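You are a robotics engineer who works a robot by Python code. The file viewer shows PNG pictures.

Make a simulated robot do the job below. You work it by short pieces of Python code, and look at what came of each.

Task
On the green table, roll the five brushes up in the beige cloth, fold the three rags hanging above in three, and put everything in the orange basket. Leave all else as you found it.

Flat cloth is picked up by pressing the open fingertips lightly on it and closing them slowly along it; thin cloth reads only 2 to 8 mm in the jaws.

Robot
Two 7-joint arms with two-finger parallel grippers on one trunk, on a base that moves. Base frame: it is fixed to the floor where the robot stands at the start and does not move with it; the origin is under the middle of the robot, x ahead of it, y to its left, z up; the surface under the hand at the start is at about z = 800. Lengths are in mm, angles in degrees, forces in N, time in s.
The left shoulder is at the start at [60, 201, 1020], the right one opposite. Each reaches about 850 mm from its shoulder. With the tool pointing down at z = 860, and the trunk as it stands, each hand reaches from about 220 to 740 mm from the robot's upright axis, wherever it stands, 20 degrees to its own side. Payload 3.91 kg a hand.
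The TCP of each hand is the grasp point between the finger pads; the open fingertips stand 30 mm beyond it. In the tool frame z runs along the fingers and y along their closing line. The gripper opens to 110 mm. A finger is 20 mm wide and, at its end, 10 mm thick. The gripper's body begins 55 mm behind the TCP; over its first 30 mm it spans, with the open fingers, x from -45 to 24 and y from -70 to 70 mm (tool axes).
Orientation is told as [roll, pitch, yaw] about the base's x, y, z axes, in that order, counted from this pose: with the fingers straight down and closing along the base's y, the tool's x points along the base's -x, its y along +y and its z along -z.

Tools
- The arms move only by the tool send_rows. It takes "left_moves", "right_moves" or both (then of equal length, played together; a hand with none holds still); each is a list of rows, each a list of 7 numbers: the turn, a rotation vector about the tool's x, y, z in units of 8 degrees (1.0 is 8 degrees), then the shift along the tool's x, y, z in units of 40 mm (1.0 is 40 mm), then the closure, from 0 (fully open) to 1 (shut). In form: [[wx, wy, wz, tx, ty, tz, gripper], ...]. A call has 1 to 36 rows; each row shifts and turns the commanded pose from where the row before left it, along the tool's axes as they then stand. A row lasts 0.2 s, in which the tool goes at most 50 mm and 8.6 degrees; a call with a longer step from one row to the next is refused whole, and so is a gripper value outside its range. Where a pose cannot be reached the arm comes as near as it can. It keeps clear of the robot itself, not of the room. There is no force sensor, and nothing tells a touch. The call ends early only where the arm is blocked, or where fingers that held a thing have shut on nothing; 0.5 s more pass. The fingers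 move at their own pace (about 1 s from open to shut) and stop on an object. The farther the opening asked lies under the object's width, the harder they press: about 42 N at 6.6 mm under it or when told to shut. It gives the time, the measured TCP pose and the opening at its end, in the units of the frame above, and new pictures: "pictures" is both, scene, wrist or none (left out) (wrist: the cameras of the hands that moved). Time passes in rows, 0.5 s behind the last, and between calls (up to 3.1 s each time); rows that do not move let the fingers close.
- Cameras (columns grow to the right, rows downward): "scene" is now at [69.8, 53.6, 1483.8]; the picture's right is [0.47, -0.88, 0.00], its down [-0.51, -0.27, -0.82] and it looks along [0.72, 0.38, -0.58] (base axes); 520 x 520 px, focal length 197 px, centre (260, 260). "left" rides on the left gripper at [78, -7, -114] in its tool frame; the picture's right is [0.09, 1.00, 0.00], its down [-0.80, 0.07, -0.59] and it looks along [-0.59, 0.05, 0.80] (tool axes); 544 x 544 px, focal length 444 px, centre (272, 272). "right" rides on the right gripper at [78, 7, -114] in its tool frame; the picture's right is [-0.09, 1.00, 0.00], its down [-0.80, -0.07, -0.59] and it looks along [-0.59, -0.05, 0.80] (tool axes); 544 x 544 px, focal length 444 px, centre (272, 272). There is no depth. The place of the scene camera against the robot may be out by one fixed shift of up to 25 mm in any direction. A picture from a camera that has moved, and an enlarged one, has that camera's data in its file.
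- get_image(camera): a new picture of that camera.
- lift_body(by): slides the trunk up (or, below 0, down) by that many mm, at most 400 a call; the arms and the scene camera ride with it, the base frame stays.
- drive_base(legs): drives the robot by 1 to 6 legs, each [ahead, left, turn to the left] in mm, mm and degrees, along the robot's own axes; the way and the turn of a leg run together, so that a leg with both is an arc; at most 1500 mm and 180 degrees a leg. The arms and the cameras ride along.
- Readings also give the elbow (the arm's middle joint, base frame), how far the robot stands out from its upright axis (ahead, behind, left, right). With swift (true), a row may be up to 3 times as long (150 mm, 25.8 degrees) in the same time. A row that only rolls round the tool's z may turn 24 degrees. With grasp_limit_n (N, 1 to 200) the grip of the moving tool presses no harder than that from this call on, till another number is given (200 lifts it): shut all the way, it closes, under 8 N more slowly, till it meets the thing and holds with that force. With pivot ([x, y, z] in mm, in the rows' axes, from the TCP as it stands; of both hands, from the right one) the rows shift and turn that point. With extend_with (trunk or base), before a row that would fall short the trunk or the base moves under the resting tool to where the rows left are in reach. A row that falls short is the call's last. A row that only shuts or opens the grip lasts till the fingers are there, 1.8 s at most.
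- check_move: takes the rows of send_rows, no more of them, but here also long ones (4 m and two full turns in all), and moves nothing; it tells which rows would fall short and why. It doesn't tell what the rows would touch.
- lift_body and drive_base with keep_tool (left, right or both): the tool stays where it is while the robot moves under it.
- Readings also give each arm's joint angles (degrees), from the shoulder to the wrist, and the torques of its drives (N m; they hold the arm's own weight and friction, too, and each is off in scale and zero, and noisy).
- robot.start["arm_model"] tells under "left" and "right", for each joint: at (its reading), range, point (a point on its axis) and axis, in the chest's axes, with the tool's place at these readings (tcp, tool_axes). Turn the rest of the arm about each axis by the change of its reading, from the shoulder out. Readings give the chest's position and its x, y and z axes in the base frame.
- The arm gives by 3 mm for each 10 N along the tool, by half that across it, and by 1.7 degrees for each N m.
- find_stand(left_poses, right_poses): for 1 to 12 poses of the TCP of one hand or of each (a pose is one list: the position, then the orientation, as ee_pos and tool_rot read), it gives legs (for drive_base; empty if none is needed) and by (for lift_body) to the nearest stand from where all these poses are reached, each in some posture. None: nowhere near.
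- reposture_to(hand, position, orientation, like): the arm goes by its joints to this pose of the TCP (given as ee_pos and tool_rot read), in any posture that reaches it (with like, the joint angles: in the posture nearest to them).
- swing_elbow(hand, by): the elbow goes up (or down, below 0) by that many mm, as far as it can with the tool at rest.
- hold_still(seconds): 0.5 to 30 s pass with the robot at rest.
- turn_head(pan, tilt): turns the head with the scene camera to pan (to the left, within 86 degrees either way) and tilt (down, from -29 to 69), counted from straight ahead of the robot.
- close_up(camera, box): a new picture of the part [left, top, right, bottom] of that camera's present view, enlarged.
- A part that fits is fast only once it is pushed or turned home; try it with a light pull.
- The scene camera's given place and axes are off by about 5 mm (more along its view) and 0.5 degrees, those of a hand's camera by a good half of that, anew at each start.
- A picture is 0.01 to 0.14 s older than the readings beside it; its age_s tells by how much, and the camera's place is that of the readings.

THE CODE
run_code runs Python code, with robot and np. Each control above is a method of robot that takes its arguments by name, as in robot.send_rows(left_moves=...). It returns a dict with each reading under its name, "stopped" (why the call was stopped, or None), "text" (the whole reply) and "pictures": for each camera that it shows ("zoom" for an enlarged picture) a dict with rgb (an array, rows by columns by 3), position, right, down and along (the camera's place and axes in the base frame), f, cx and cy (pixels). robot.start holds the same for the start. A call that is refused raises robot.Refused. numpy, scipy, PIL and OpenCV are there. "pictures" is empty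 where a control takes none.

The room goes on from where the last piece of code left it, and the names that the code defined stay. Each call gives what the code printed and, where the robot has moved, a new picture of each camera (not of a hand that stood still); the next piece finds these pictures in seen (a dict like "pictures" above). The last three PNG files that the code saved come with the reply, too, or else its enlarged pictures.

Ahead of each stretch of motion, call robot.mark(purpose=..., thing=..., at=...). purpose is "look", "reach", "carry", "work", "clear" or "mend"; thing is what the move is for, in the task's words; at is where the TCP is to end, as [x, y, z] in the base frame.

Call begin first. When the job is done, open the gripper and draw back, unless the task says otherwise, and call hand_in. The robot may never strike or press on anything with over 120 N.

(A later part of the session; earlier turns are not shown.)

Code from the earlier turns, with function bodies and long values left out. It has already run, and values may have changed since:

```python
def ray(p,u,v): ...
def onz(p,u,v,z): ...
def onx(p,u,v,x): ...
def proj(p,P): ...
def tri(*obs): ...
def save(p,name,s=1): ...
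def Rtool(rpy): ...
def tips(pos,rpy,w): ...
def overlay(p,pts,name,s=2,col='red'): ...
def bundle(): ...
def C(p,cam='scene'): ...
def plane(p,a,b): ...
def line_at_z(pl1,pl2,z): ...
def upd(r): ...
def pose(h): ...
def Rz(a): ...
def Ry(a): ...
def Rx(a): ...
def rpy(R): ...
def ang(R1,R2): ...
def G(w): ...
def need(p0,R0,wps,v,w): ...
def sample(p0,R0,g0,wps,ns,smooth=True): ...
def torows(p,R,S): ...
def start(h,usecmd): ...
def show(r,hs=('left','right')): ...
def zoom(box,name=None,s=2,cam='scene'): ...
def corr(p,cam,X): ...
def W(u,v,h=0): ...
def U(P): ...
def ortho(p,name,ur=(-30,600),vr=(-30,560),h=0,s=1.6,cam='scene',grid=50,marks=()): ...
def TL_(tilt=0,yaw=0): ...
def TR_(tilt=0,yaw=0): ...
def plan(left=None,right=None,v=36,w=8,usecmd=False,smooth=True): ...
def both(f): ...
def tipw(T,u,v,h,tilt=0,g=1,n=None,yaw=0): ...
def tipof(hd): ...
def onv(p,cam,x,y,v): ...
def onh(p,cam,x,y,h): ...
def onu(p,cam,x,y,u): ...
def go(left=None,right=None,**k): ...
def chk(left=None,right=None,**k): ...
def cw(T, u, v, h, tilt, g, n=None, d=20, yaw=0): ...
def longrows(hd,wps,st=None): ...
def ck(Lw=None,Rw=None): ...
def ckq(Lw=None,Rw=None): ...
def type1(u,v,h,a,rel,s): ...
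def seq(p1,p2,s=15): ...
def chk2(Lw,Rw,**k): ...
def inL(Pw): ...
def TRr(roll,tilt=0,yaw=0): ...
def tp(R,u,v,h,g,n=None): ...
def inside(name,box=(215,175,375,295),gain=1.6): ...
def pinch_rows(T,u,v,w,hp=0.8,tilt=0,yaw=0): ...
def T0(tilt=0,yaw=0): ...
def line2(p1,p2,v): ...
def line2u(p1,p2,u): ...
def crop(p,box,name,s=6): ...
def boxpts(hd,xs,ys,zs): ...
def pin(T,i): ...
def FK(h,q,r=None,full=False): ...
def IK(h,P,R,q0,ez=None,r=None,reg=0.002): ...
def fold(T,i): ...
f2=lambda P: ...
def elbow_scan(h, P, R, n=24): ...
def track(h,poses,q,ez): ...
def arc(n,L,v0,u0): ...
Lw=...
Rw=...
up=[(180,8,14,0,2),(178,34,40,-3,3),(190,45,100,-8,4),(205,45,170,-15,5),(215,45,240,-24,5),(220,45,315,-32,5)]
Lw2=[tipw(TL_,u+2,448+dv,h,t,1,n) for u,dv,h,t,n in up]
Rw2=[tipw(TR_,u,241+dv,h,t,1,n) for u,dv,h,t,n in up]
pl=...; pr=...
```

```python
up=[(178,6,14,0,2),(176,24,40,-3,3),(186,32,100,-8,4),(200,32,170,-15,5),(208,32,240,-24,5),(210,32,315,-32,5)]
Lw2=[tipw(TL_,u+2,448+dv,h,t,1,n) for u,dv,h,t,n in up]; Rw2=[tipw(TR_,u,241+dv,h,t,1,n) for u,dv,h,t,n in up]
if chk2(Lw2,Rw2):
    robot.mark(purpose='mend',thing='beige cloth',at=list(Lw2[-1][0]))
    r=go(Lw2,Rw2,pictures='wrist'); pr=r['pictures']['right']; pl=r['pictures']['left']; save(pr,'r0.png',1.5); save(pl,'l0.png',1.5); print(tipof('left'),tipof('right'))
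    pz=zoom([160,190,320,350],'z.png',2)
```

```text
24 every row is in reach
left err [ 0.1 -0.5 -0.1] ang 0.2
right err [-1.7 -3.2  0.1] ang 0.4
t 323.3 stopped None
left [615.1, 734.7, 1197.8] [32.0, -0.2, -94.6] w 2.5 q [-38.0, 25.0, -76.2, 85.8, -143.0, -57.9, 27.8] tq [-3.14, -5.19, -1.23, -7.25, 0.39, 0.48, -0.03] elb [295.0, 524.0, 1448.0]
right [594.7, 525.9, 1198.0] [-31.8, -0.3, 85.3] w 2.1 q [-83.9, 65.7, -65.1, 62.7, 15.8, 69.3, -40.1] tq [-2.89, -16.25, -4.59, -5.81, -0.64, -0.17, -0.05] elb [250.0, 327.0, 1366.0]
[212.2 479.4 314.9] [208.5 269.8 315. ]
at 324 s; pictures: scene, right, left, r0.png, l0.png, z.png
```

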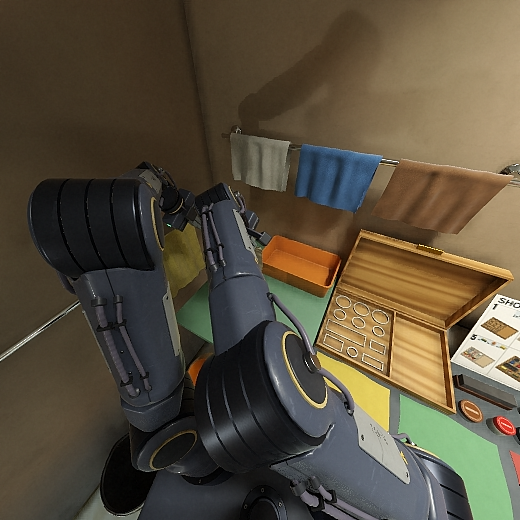

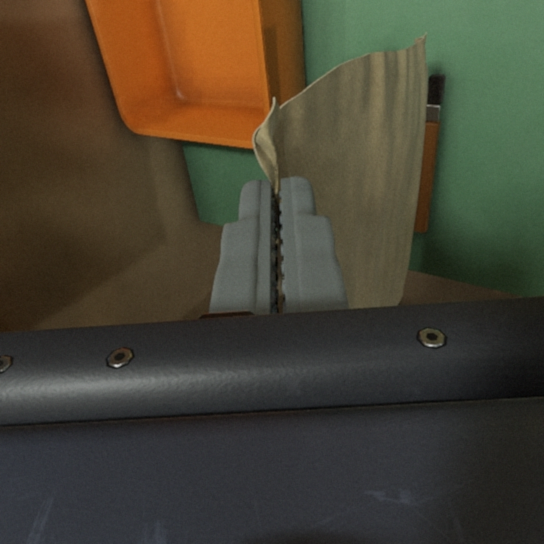

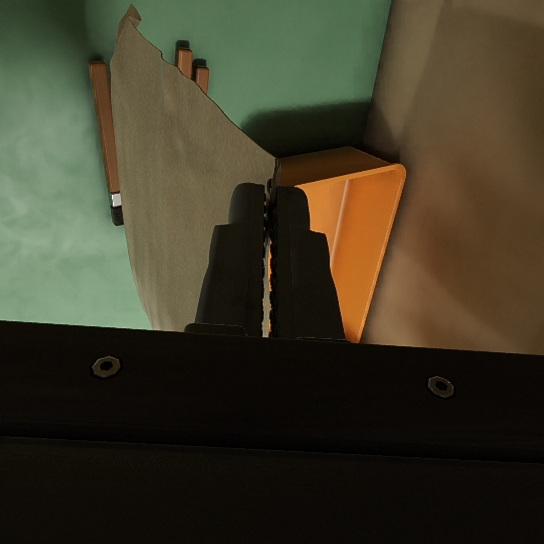

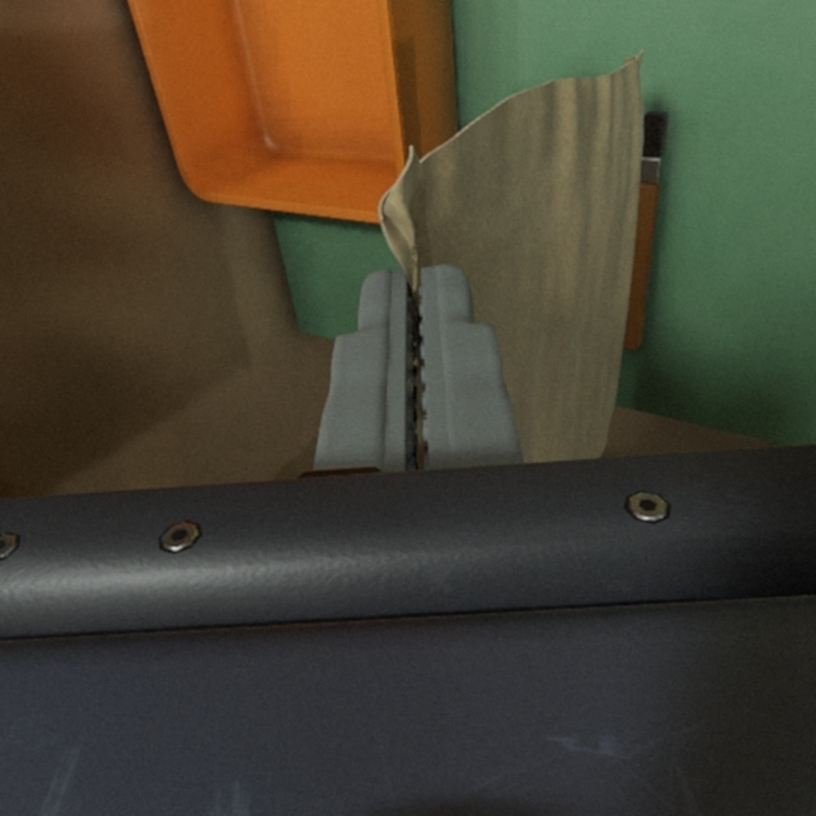

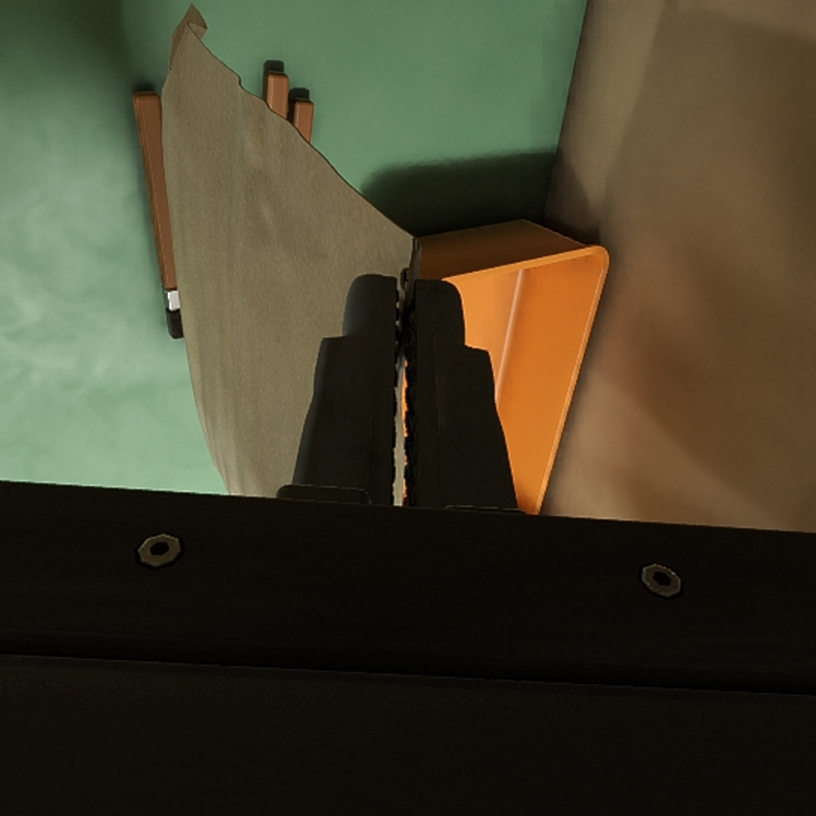

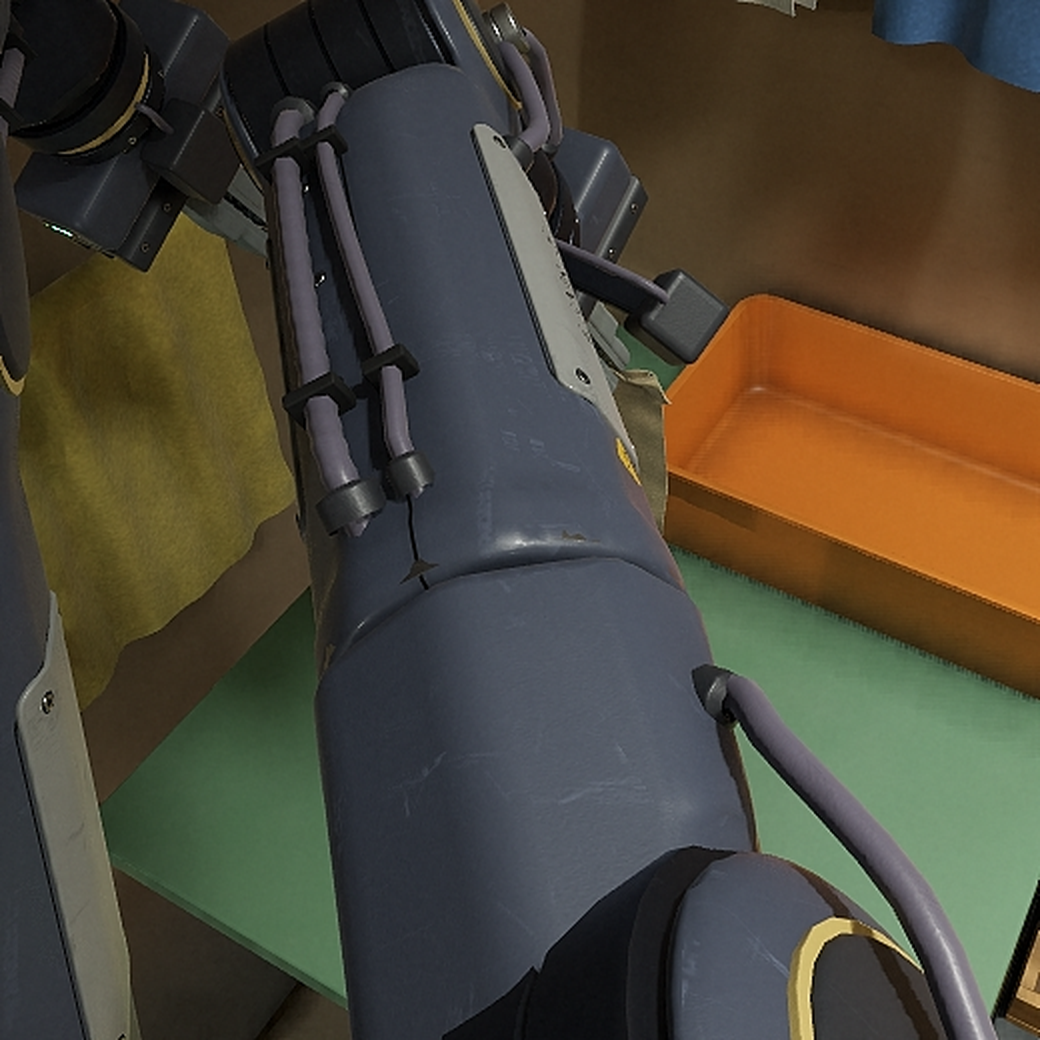

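```python
print('bottom',onu(pr,'right',642/1.5,52/1.5,209).round(0),onu(pl,'left',192/1.5,6/1.5,212).round(0), onv(pr,'right',642/1.5,52/1.5,242).round(0),onv(pl,'left',192/1.5,6/1.5,497).round(0))
path=[(250,-110,322,-28,5),(322,-205,308,-22,5),(330,-213,286,-20,3),(322,-213,268,-20,2),(275,-213,222,-18,3),(205,-213,155,-14,3),(135,-213,88,-10,3),(78,-213,34,-6,3),(52,-213,12,-4,2),(40,-213,8,-3,2)]
Lw=[tipw(TL_,u,448+dv,h,t,1,n) for u,dv,h,t,n in path]; Rw=[tipw(TR_,u+1.5,241+dv,h+1,t,1,n) for u,dv,h,t,n in path]
chk2(Lw,Rw)
```

```text
bottom [209. 247. 138.] [212. 524. 174.] [202. 242. 165.] [277. 497. -41.]
31 every row is in reach
at 324 s; pictures: scene
```

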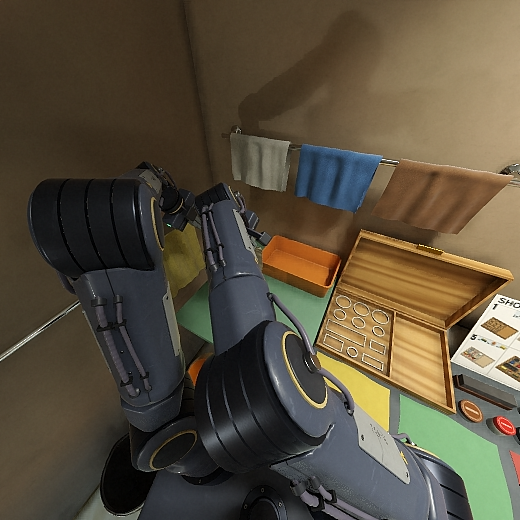

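```python
robot.mark(purpose='mend',thing='beige cloth',at=list(Lw[-1][0]))
r=go(Lw[:2],Rw[:2],pictures='wrist'); pr=r['pictures']['right']; pl=r['pictures']['left']; save(pr,'r0.png',1.5); save(pl,'l0.png',1.5); print(tipof('left'),tipof('right'))
pz=zoom([200,190,360,350],'z.png',2)
```

```text
left err [ 0.3 -1.9  0.1] ang 0.2
right err [-0.9 -3.8 -1.6] ang 0.6
t 327.2 stopped None
left [710.5, 487.9, 1193.4] [21.9, 0.2, -94.5] w 2.5 q [-58.9, 50.5, -78.2, 76.3, -139.8, -65.9, 59.9] tq [-4.09, -10.58, -3.98, -6.0, 0.07, 0.48, -0.03] elb [345.0, 372.0, 1410.0]
right [694.2, 279.5, 1192.7] [-21.8, -0.5, 85.2] w 2.1 q [-69.7, 41.8, -67.9, 85.3, 11.1, 58.8, -68.4] tq [-3.38, -8.77, -2.38, -7.48, -0.26, -0.29, 0.01] elb [318.0, 210.0, 1441.0]
[322.4 241.2 308.1] [322.8  32.3 307.3]
at 328 s; pictures: scene, right, left, r0.png, l0.png, z.png
```

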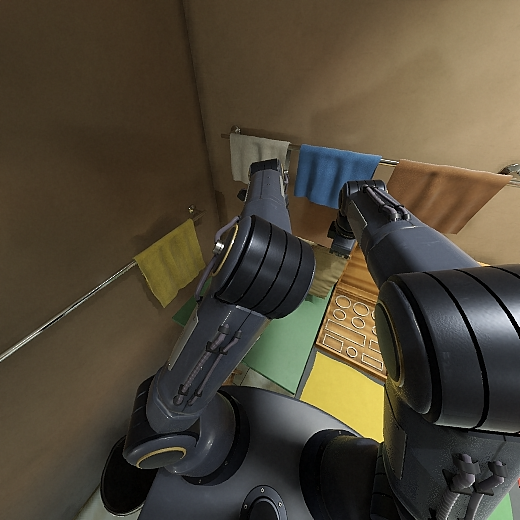

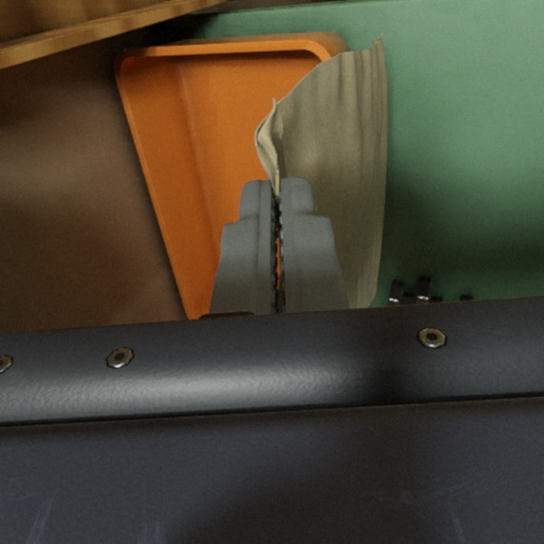

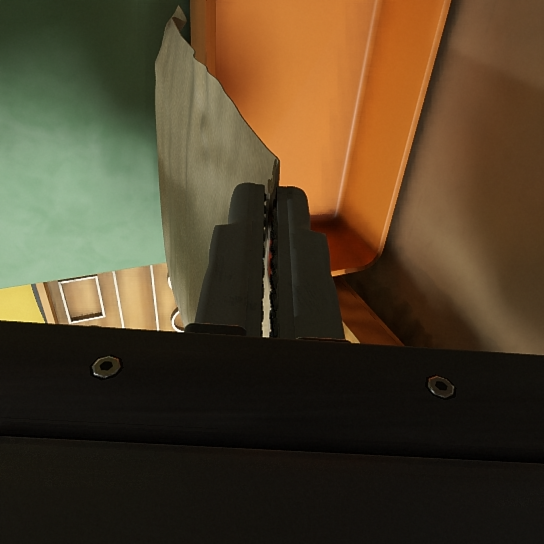

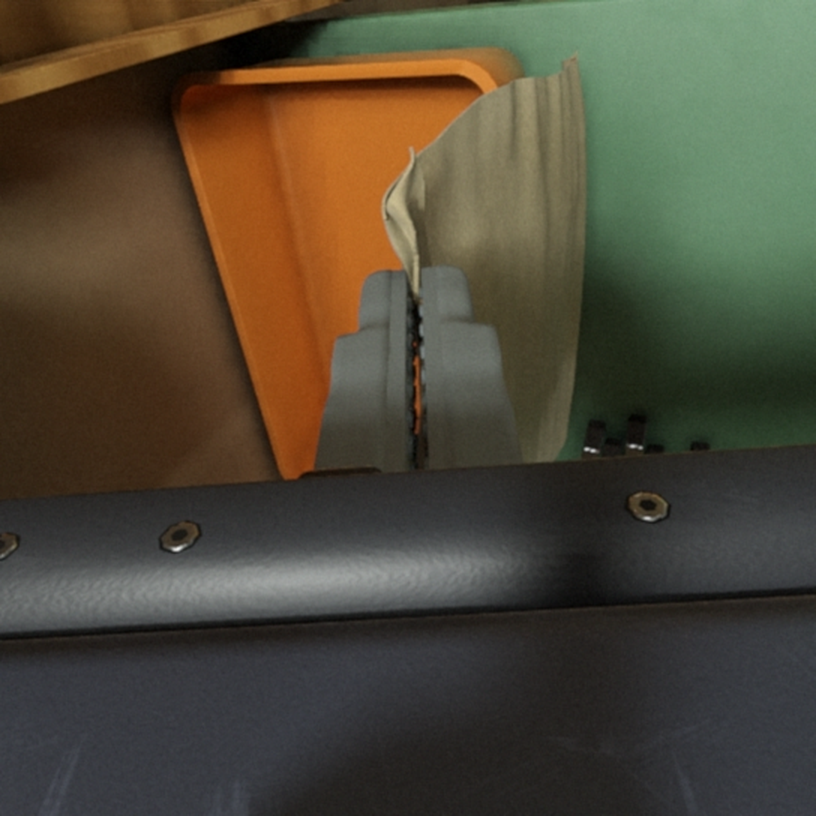

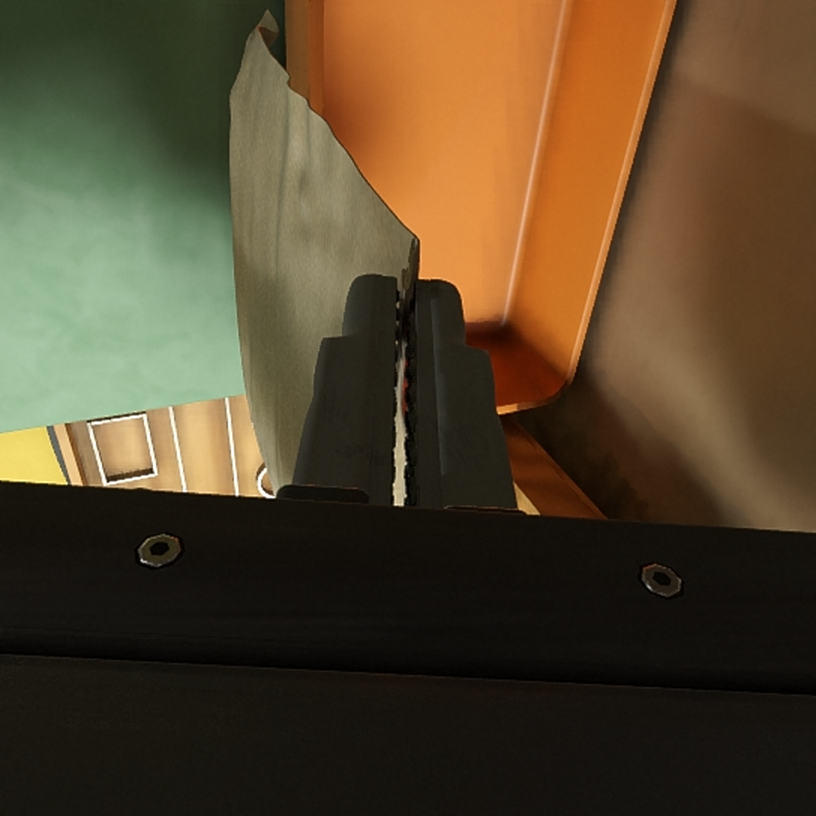

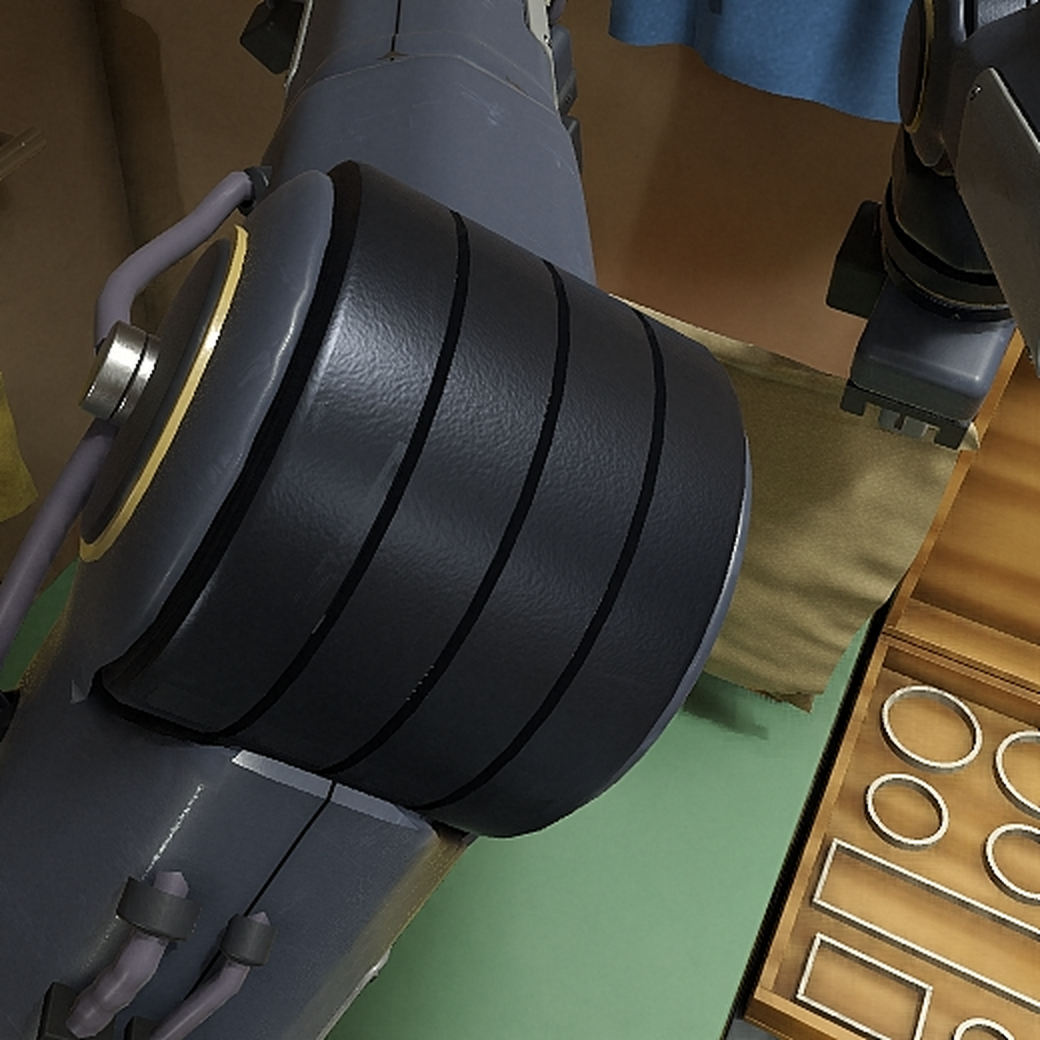

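```python
X,res=tri((C(pz),812/2,710/2),(C(pr,'right'),577/1.5,57/1.5)); print(U(X),res)
X,res=tri((C(pz),822/2,695/2),(C(pr,'right'),563/1.5,68/1.5)); print(U(X),res)
print([onu(pz,'scene',700/2,672/2,u).round(0) for u in (310,320,330)])
```

```text
[328.4  21.6  65.6] [1.5, 1.5]
[331.6  21.6  79.7] [3.6, 3.6]
[array([310.,  86.,  79.]), array([320.,  87.,  66.]), array([330.,  88.,  53.])]
at 328 s; pictures: none, as the robot has not moved
```

```python
path=[(330,-216,262,-20,3),(322,-217,240,-20,2),(275,-217,196,-18,3),(205,-217,130,-14,3),(135,-217,66,-10,3),(90,-217,26,-6,3),(66,-217,10,-4,2),(50,-217,8,-3,2)]
Lw=[tipw(TL_,u,448+dv,h,t,1,n) for u,dv,h,t,n in path]; Rw=[tipw(TR_,u+1.5,241+dv,h+1,t,1,n) for u,dv,h,t,n in path]
if chk2(Lw,Rw):
    robot.mark(purpose='mend',thing='beige cloth',at=list(Lw[-1][0]))
    r=go(Lw,Rw,pictures='wrist'); pr=r['pictures']['right']; pl=r['pictures']['left']; save(pr,'r0.png',1.5); save(pl,'l0.png',1.5); print(tipof('left'),tipof('right'))
    pz=zoom([205,255,345,395],'z.png',2)
```

```text
21 every row is in reach
left err [ 0.3 -0.9 -0.1] ang 0.3
right err [-1.1 -1.1 -1.5] ang 0.3
t 332.6 stopped None
left [448.1, 498.0, 895.4] [3.3, 0.1, -94.6] w 2.5 q [-42.9, 48.2, -44.7, 135.1, -117.4, -13.6, 21.9] tq [-3.29, -8.81, -1.25, -1.3, 0.0, -0.06, -0.04] elb [385.0, 433.0, 1402.0]
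right [431.6, 291.3, 895.0] [-2.9, -0.2, 85.2] w 1.8 q [-65.7, 54.4, -29.7, 132.9, 37.1, 11.9, -67.9] tq [-2.38, -10.76, -0.92, -1.88, -0.07, 0.07, -0.02] elb [342.0, 271.0, 1402.0]
[ 50.5 230.2   7.9] [50.4 22.9  7.5]
at 333 s; pictures: scene, right, left, r0.png, l0.png, z.png
```

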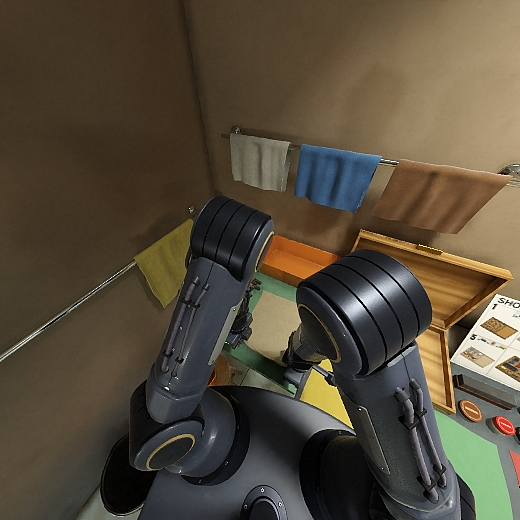

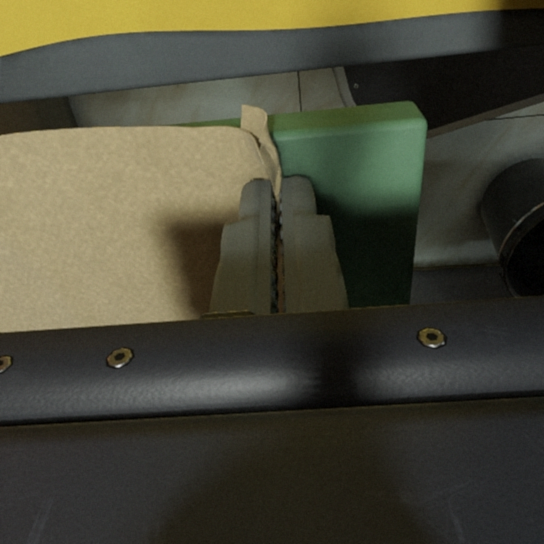

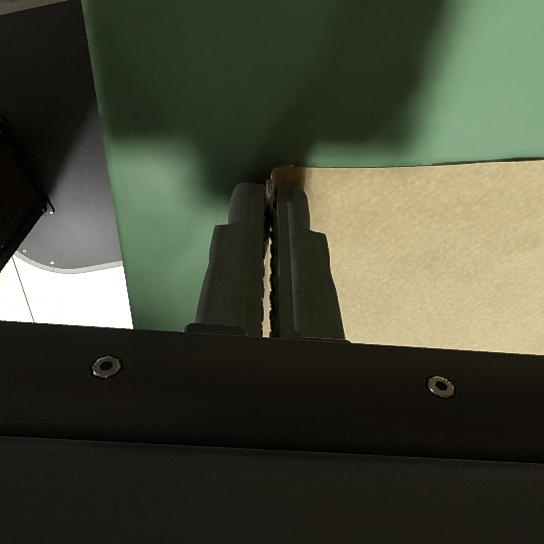

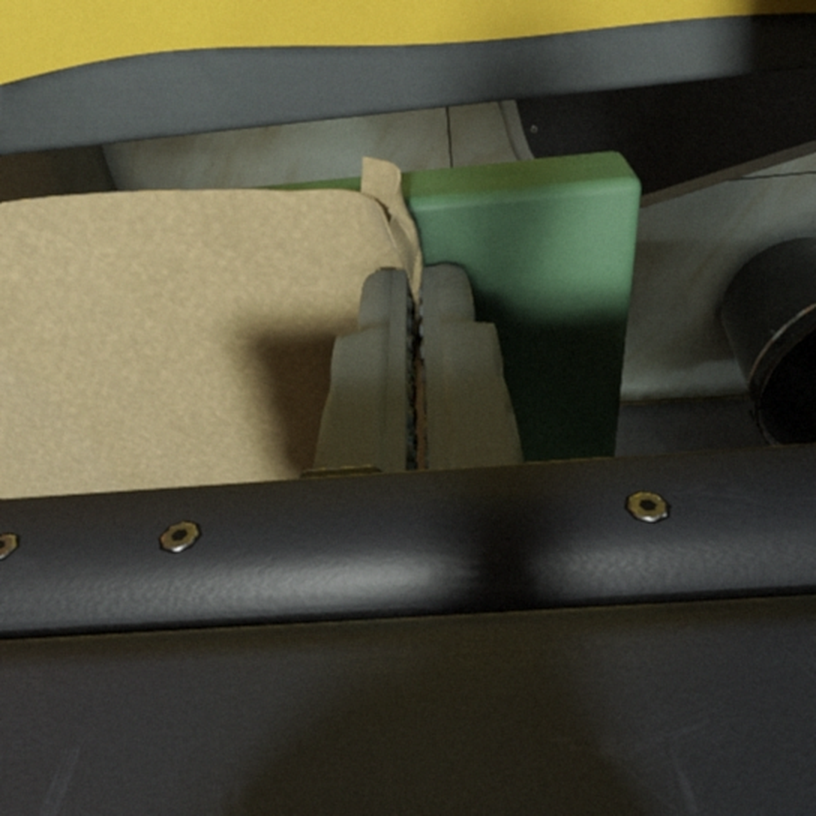

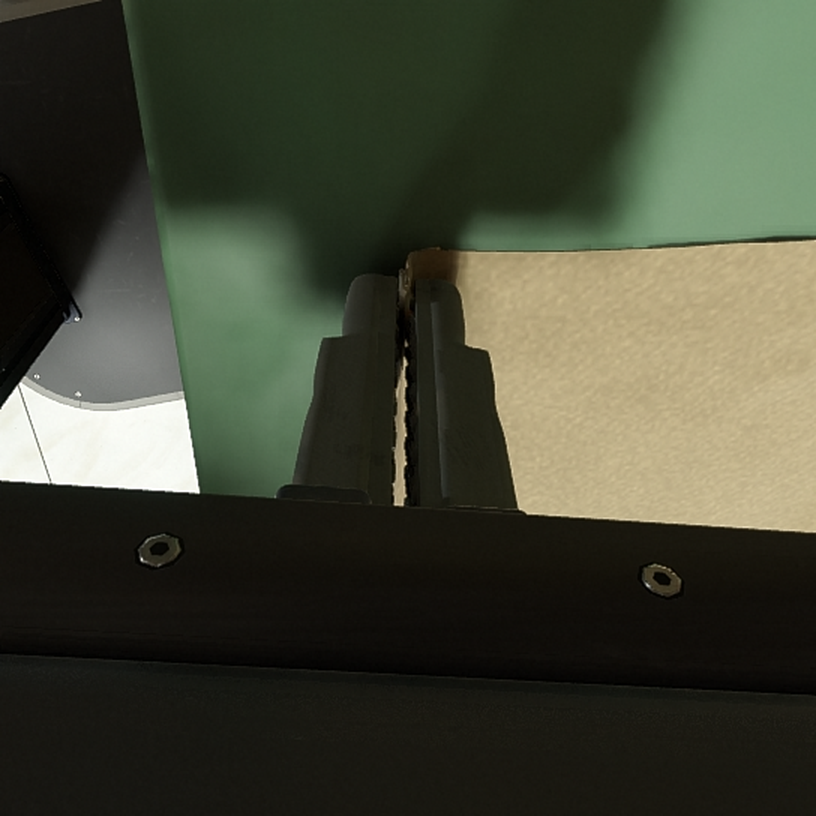

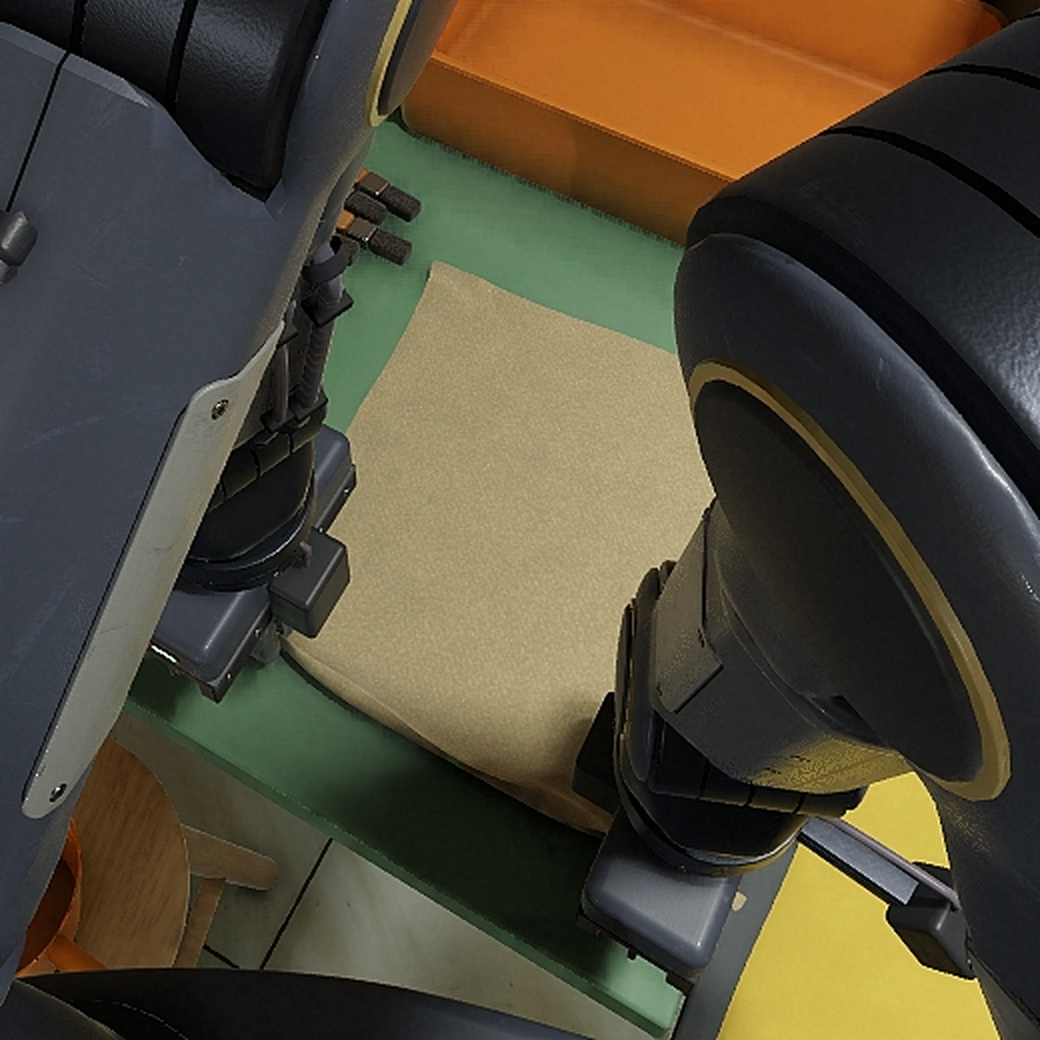

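```python
print([f2(onh(pz,'scene',x/2,y/2,2.5)) for x,y in [(432,263),(470,274),(540,306),(675,353),(425,290),(385,370),(350,430),(330,690),(430,750),(560,812)]])
print([f2(onh(pz,'scene',x/2,y/2,10)) for x,y in [(418,210),(408,252)]])
z=zoom([235,325,295,385],'z.png',2)
```

```text
[(285.2, 268.6), (289.5, 245.4), (289.9, 199.9), (299.5, 120.3), (266.4, 262.7), (208.5, 255.6), (167.1, 253.0), (45.7, 189.7), (45.8, 135.7), (51.8, 72.6)]
[(310.3, 292.5), (280.2, 282.1)]
at 333 s; pictures: z.png
```

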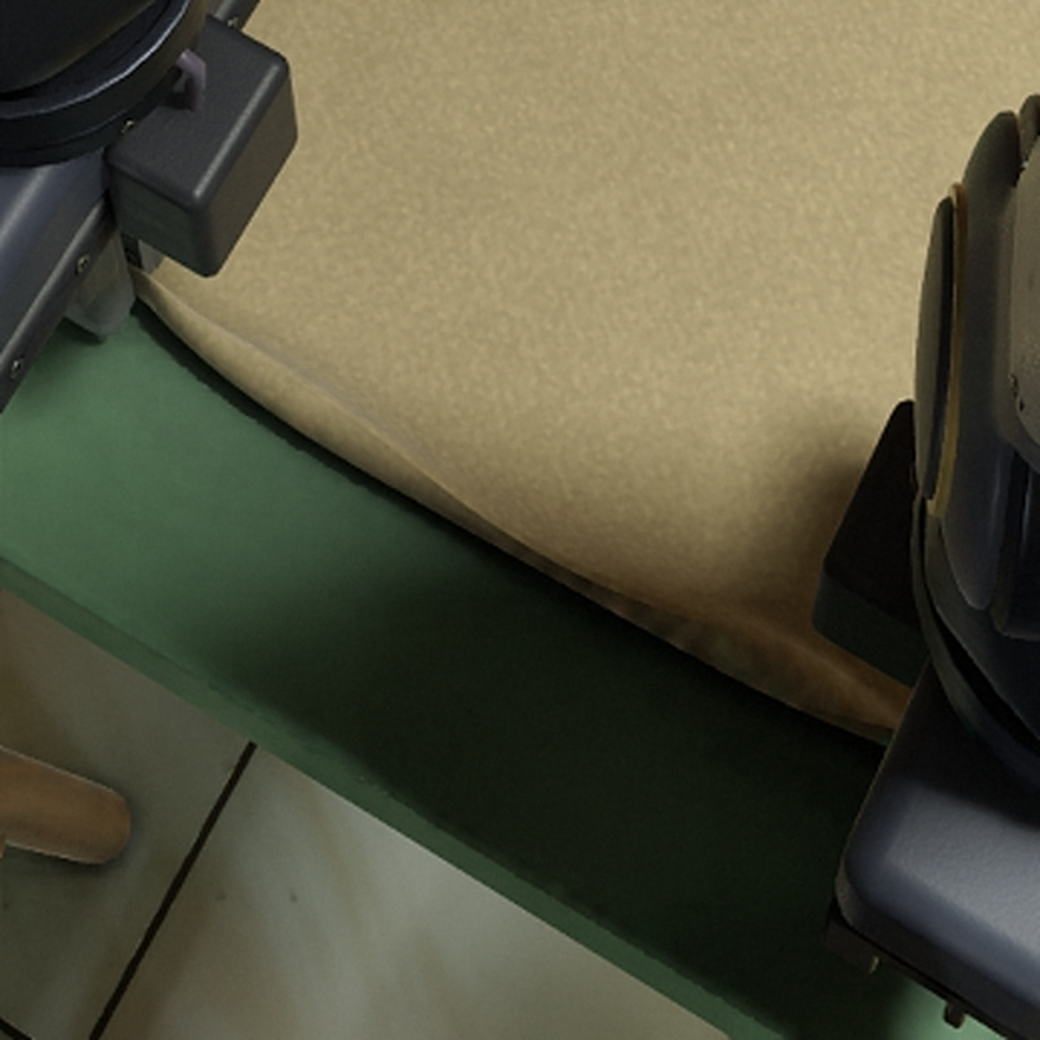

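```python
seq_=[(54,24,10,1,2),(52,26,38,1,4),(58,13,42,1,2),(68,9,42,1,2),(68,9,42,G(13),1),(88,34,36,G(16),2)]
Lw=[tipw(TL_,u,231,h,t,g,n) for u,h,t,g,n in seq_]; Rw=[tipw(TR_,u+1.5,24,h+1,t,g,n) for u,h,t,g,n in seq_]
if chk2(Lw,Rw):
    robot.mark(purpose='mend',thing='beige cloth',at=list(Lw[3][0]))
    r=go(Lw[:4],Rw[:4],pictures='wrist'); pr=r['pictures']['right']; pl=r['pictures']['left']; save(pr,'r0.png',1.5); save(pl,'l0.png',1.5); print(tipof('left'),tipof('right'))
    pz=zoom([205,275,335,405],'z.png',2)
```

```text
13 every row is in reach
left err [-0.  -1.8  2.2] ang 0.3
right err [-2.4 -1.7  1. ] ang 0.7
t 335.5 stopped None
left [487.3, 493.9, 891.0] [-42.3, 0.0, -94.7] w 2.3 q [-41.7, 77.4, -54.1, 93.8, -153.5, -76.8, 61.2] tq [-4.44, -12.14, -2.88, -3.28, 0.47, 0.88, 0.0] elb [463.0, 349.0, 1275.0]
right [469.8, 287.5, 890.8] [42.5, -0.4, 85.2] w 1.8 q [-33.5, 63.5, -26.5, 103.4, 29.7, 64.2, -80.4] tq [-3.75, -12.05, -1.26, -3.37, -0.19, -0.83, -0.01] elb [490.0, 235.0, 1329.0]
[ 68.  229.2  11.3] [67.  22.3 11.2]
at 336 s; pictures: scene, right, left, r0.png, l0.png, z.png
```

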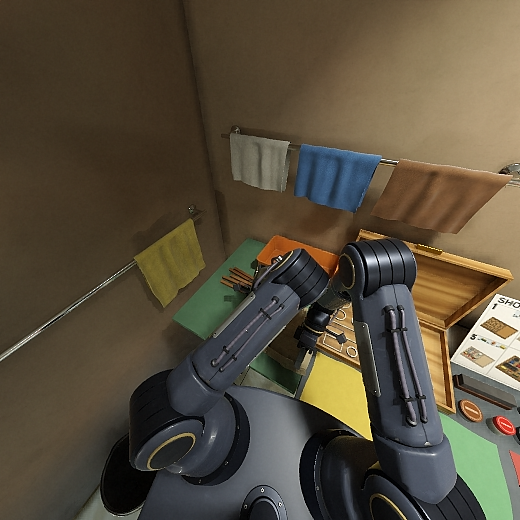

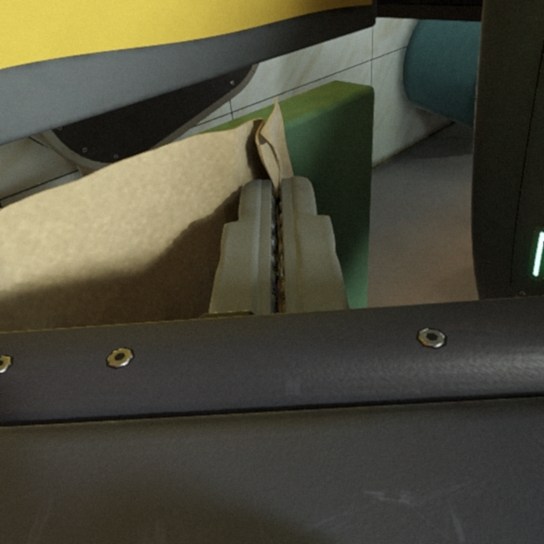

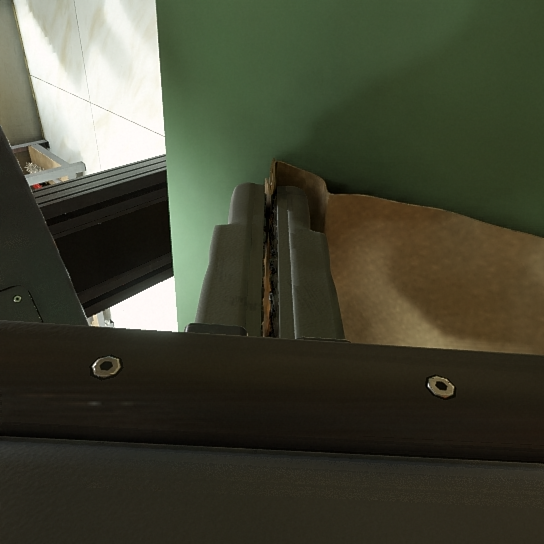

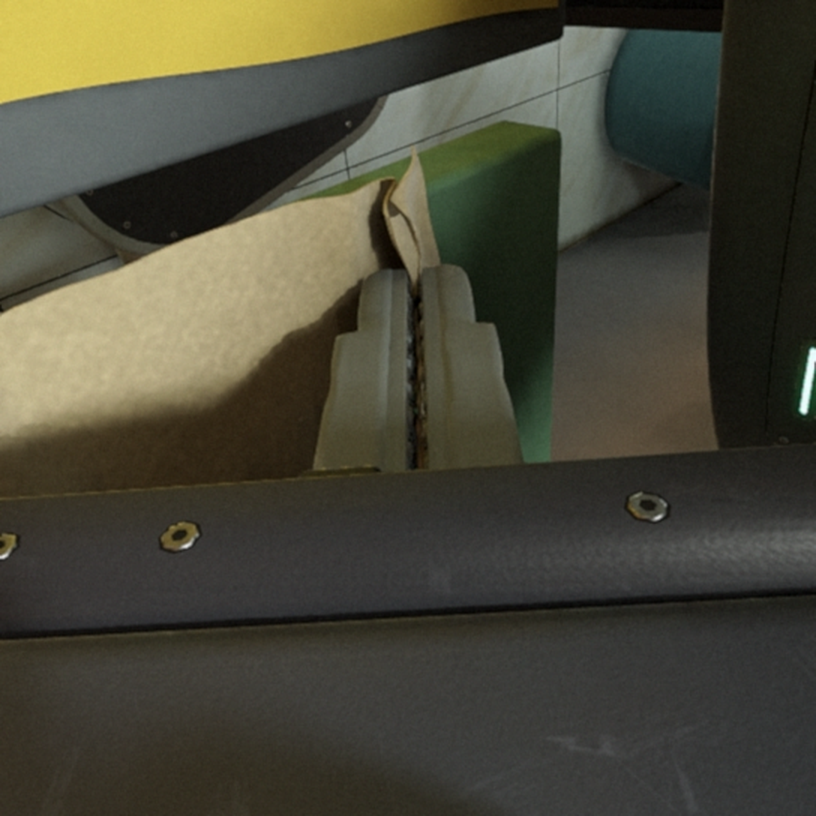

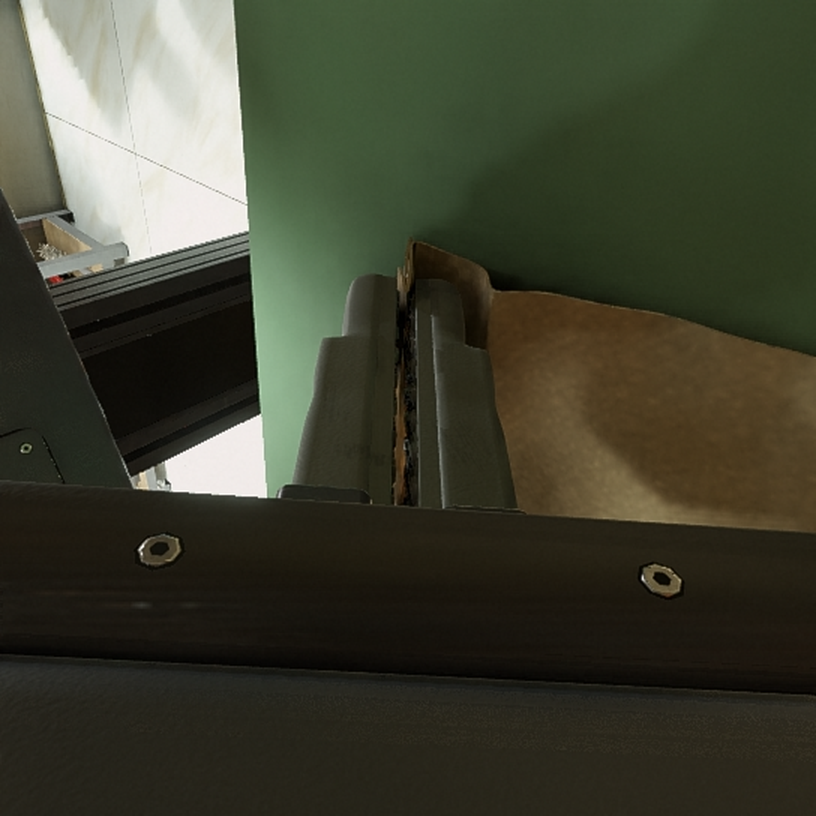

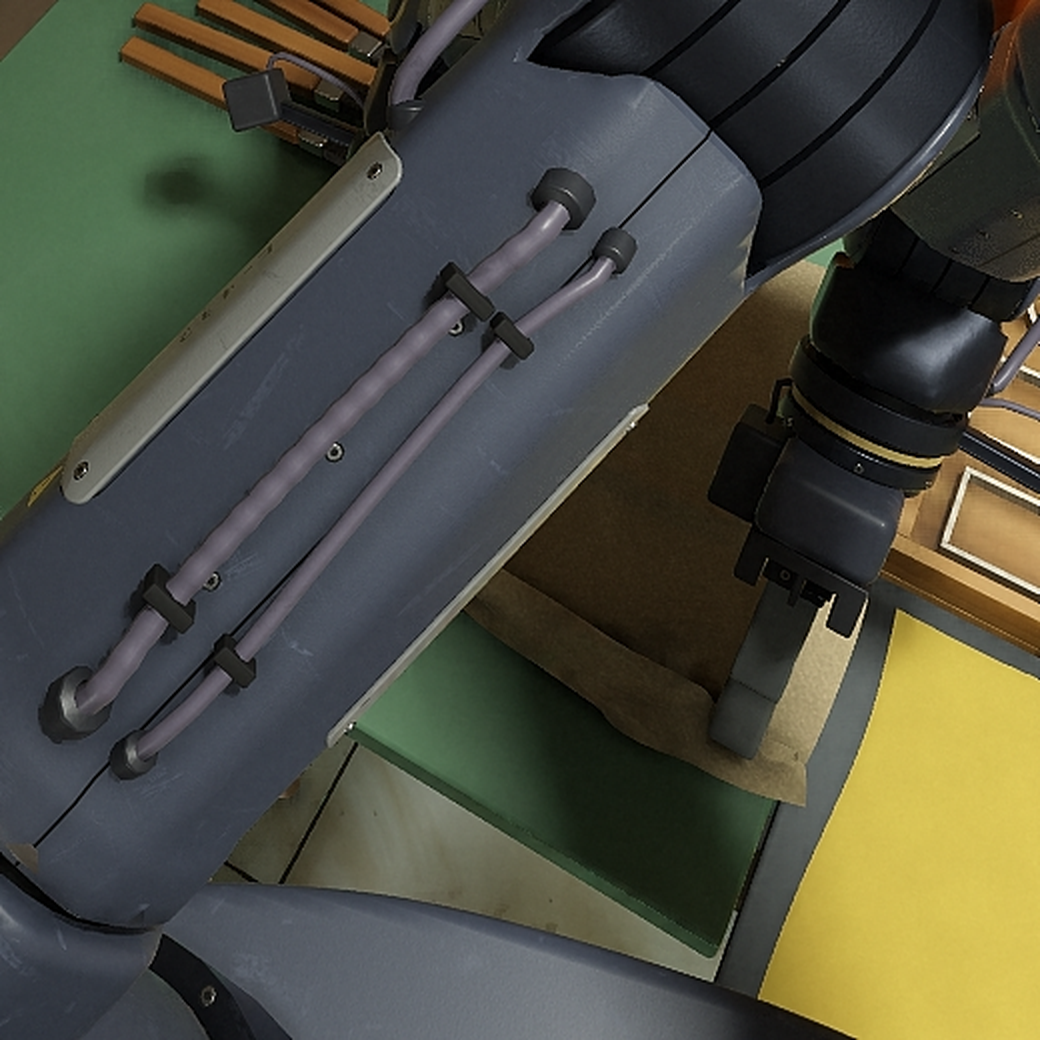

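```python
Lw=[tipw(TL_,68,231,10,42,G(12),1),tipw(TL_,88,232,38,36,G(18),2),tipw(TL_,170,300,70,12,G(50),4),tipw(TL_,235,385,60,0,G(70),4)]
Rw=[tipw(TR_,69.5,24,11,42,G(12),1),tipw(TR_,89,24,39,36,G(18),2),tipw(TR_,200,15,70,12,G(22),4),tipw(TR_,280,15,70,0,G(22),4)]
if chk2(Lw,Rw):
    robot.mark(purpose='mend',thing='brushes',at=list(Lw[-1][0]))
    r=go(Lw,Rw,pictures='wrist'); pr=r['pictures']['right']; pl=r['pictures']['left']; save(pl,'l0.png',2); save(pr,'r0.png',1.5); print(tipof('left'),tipof('right'))
    pz=zoom([195,245,345,395],'z.png',2)
```

```text
11 every row is in reach
left err [ 0.1 -1.1  1. ] ang 0.1
right err [-0.7 -2.1 -1.1] ang 0.4
t 338.6 stopped None
left [646.2, 636.3, 948.5] [0.1, 0.0, -94.6] w 70.2 q [-29.5, 64.0, -65.7, 84.6, -136.7, -57.6, 38.0] tq [-6.02, -14.33, -4.14, -3.97, 0.08, 0.11, -0.04] elb [464.0, 441.0, 1321.0]
right [660.6, 262.9, 956.4] [0.2, -0.3, 85.5] w 22.1 q [-41.8, 53.1, -40.9, 96.1, 17.6, 45.0, -75.1] tq [-5.11, -14.0, -1.56, -4.82, 0.01, -0.11, -0.05] elb [441.0, 220.0, 1383.0]
[235.2 383.9  61. ] [279.4  13.   68.9]
at 339 s; pictures: scene, right, left, l0.png, r0.png, z.png
```

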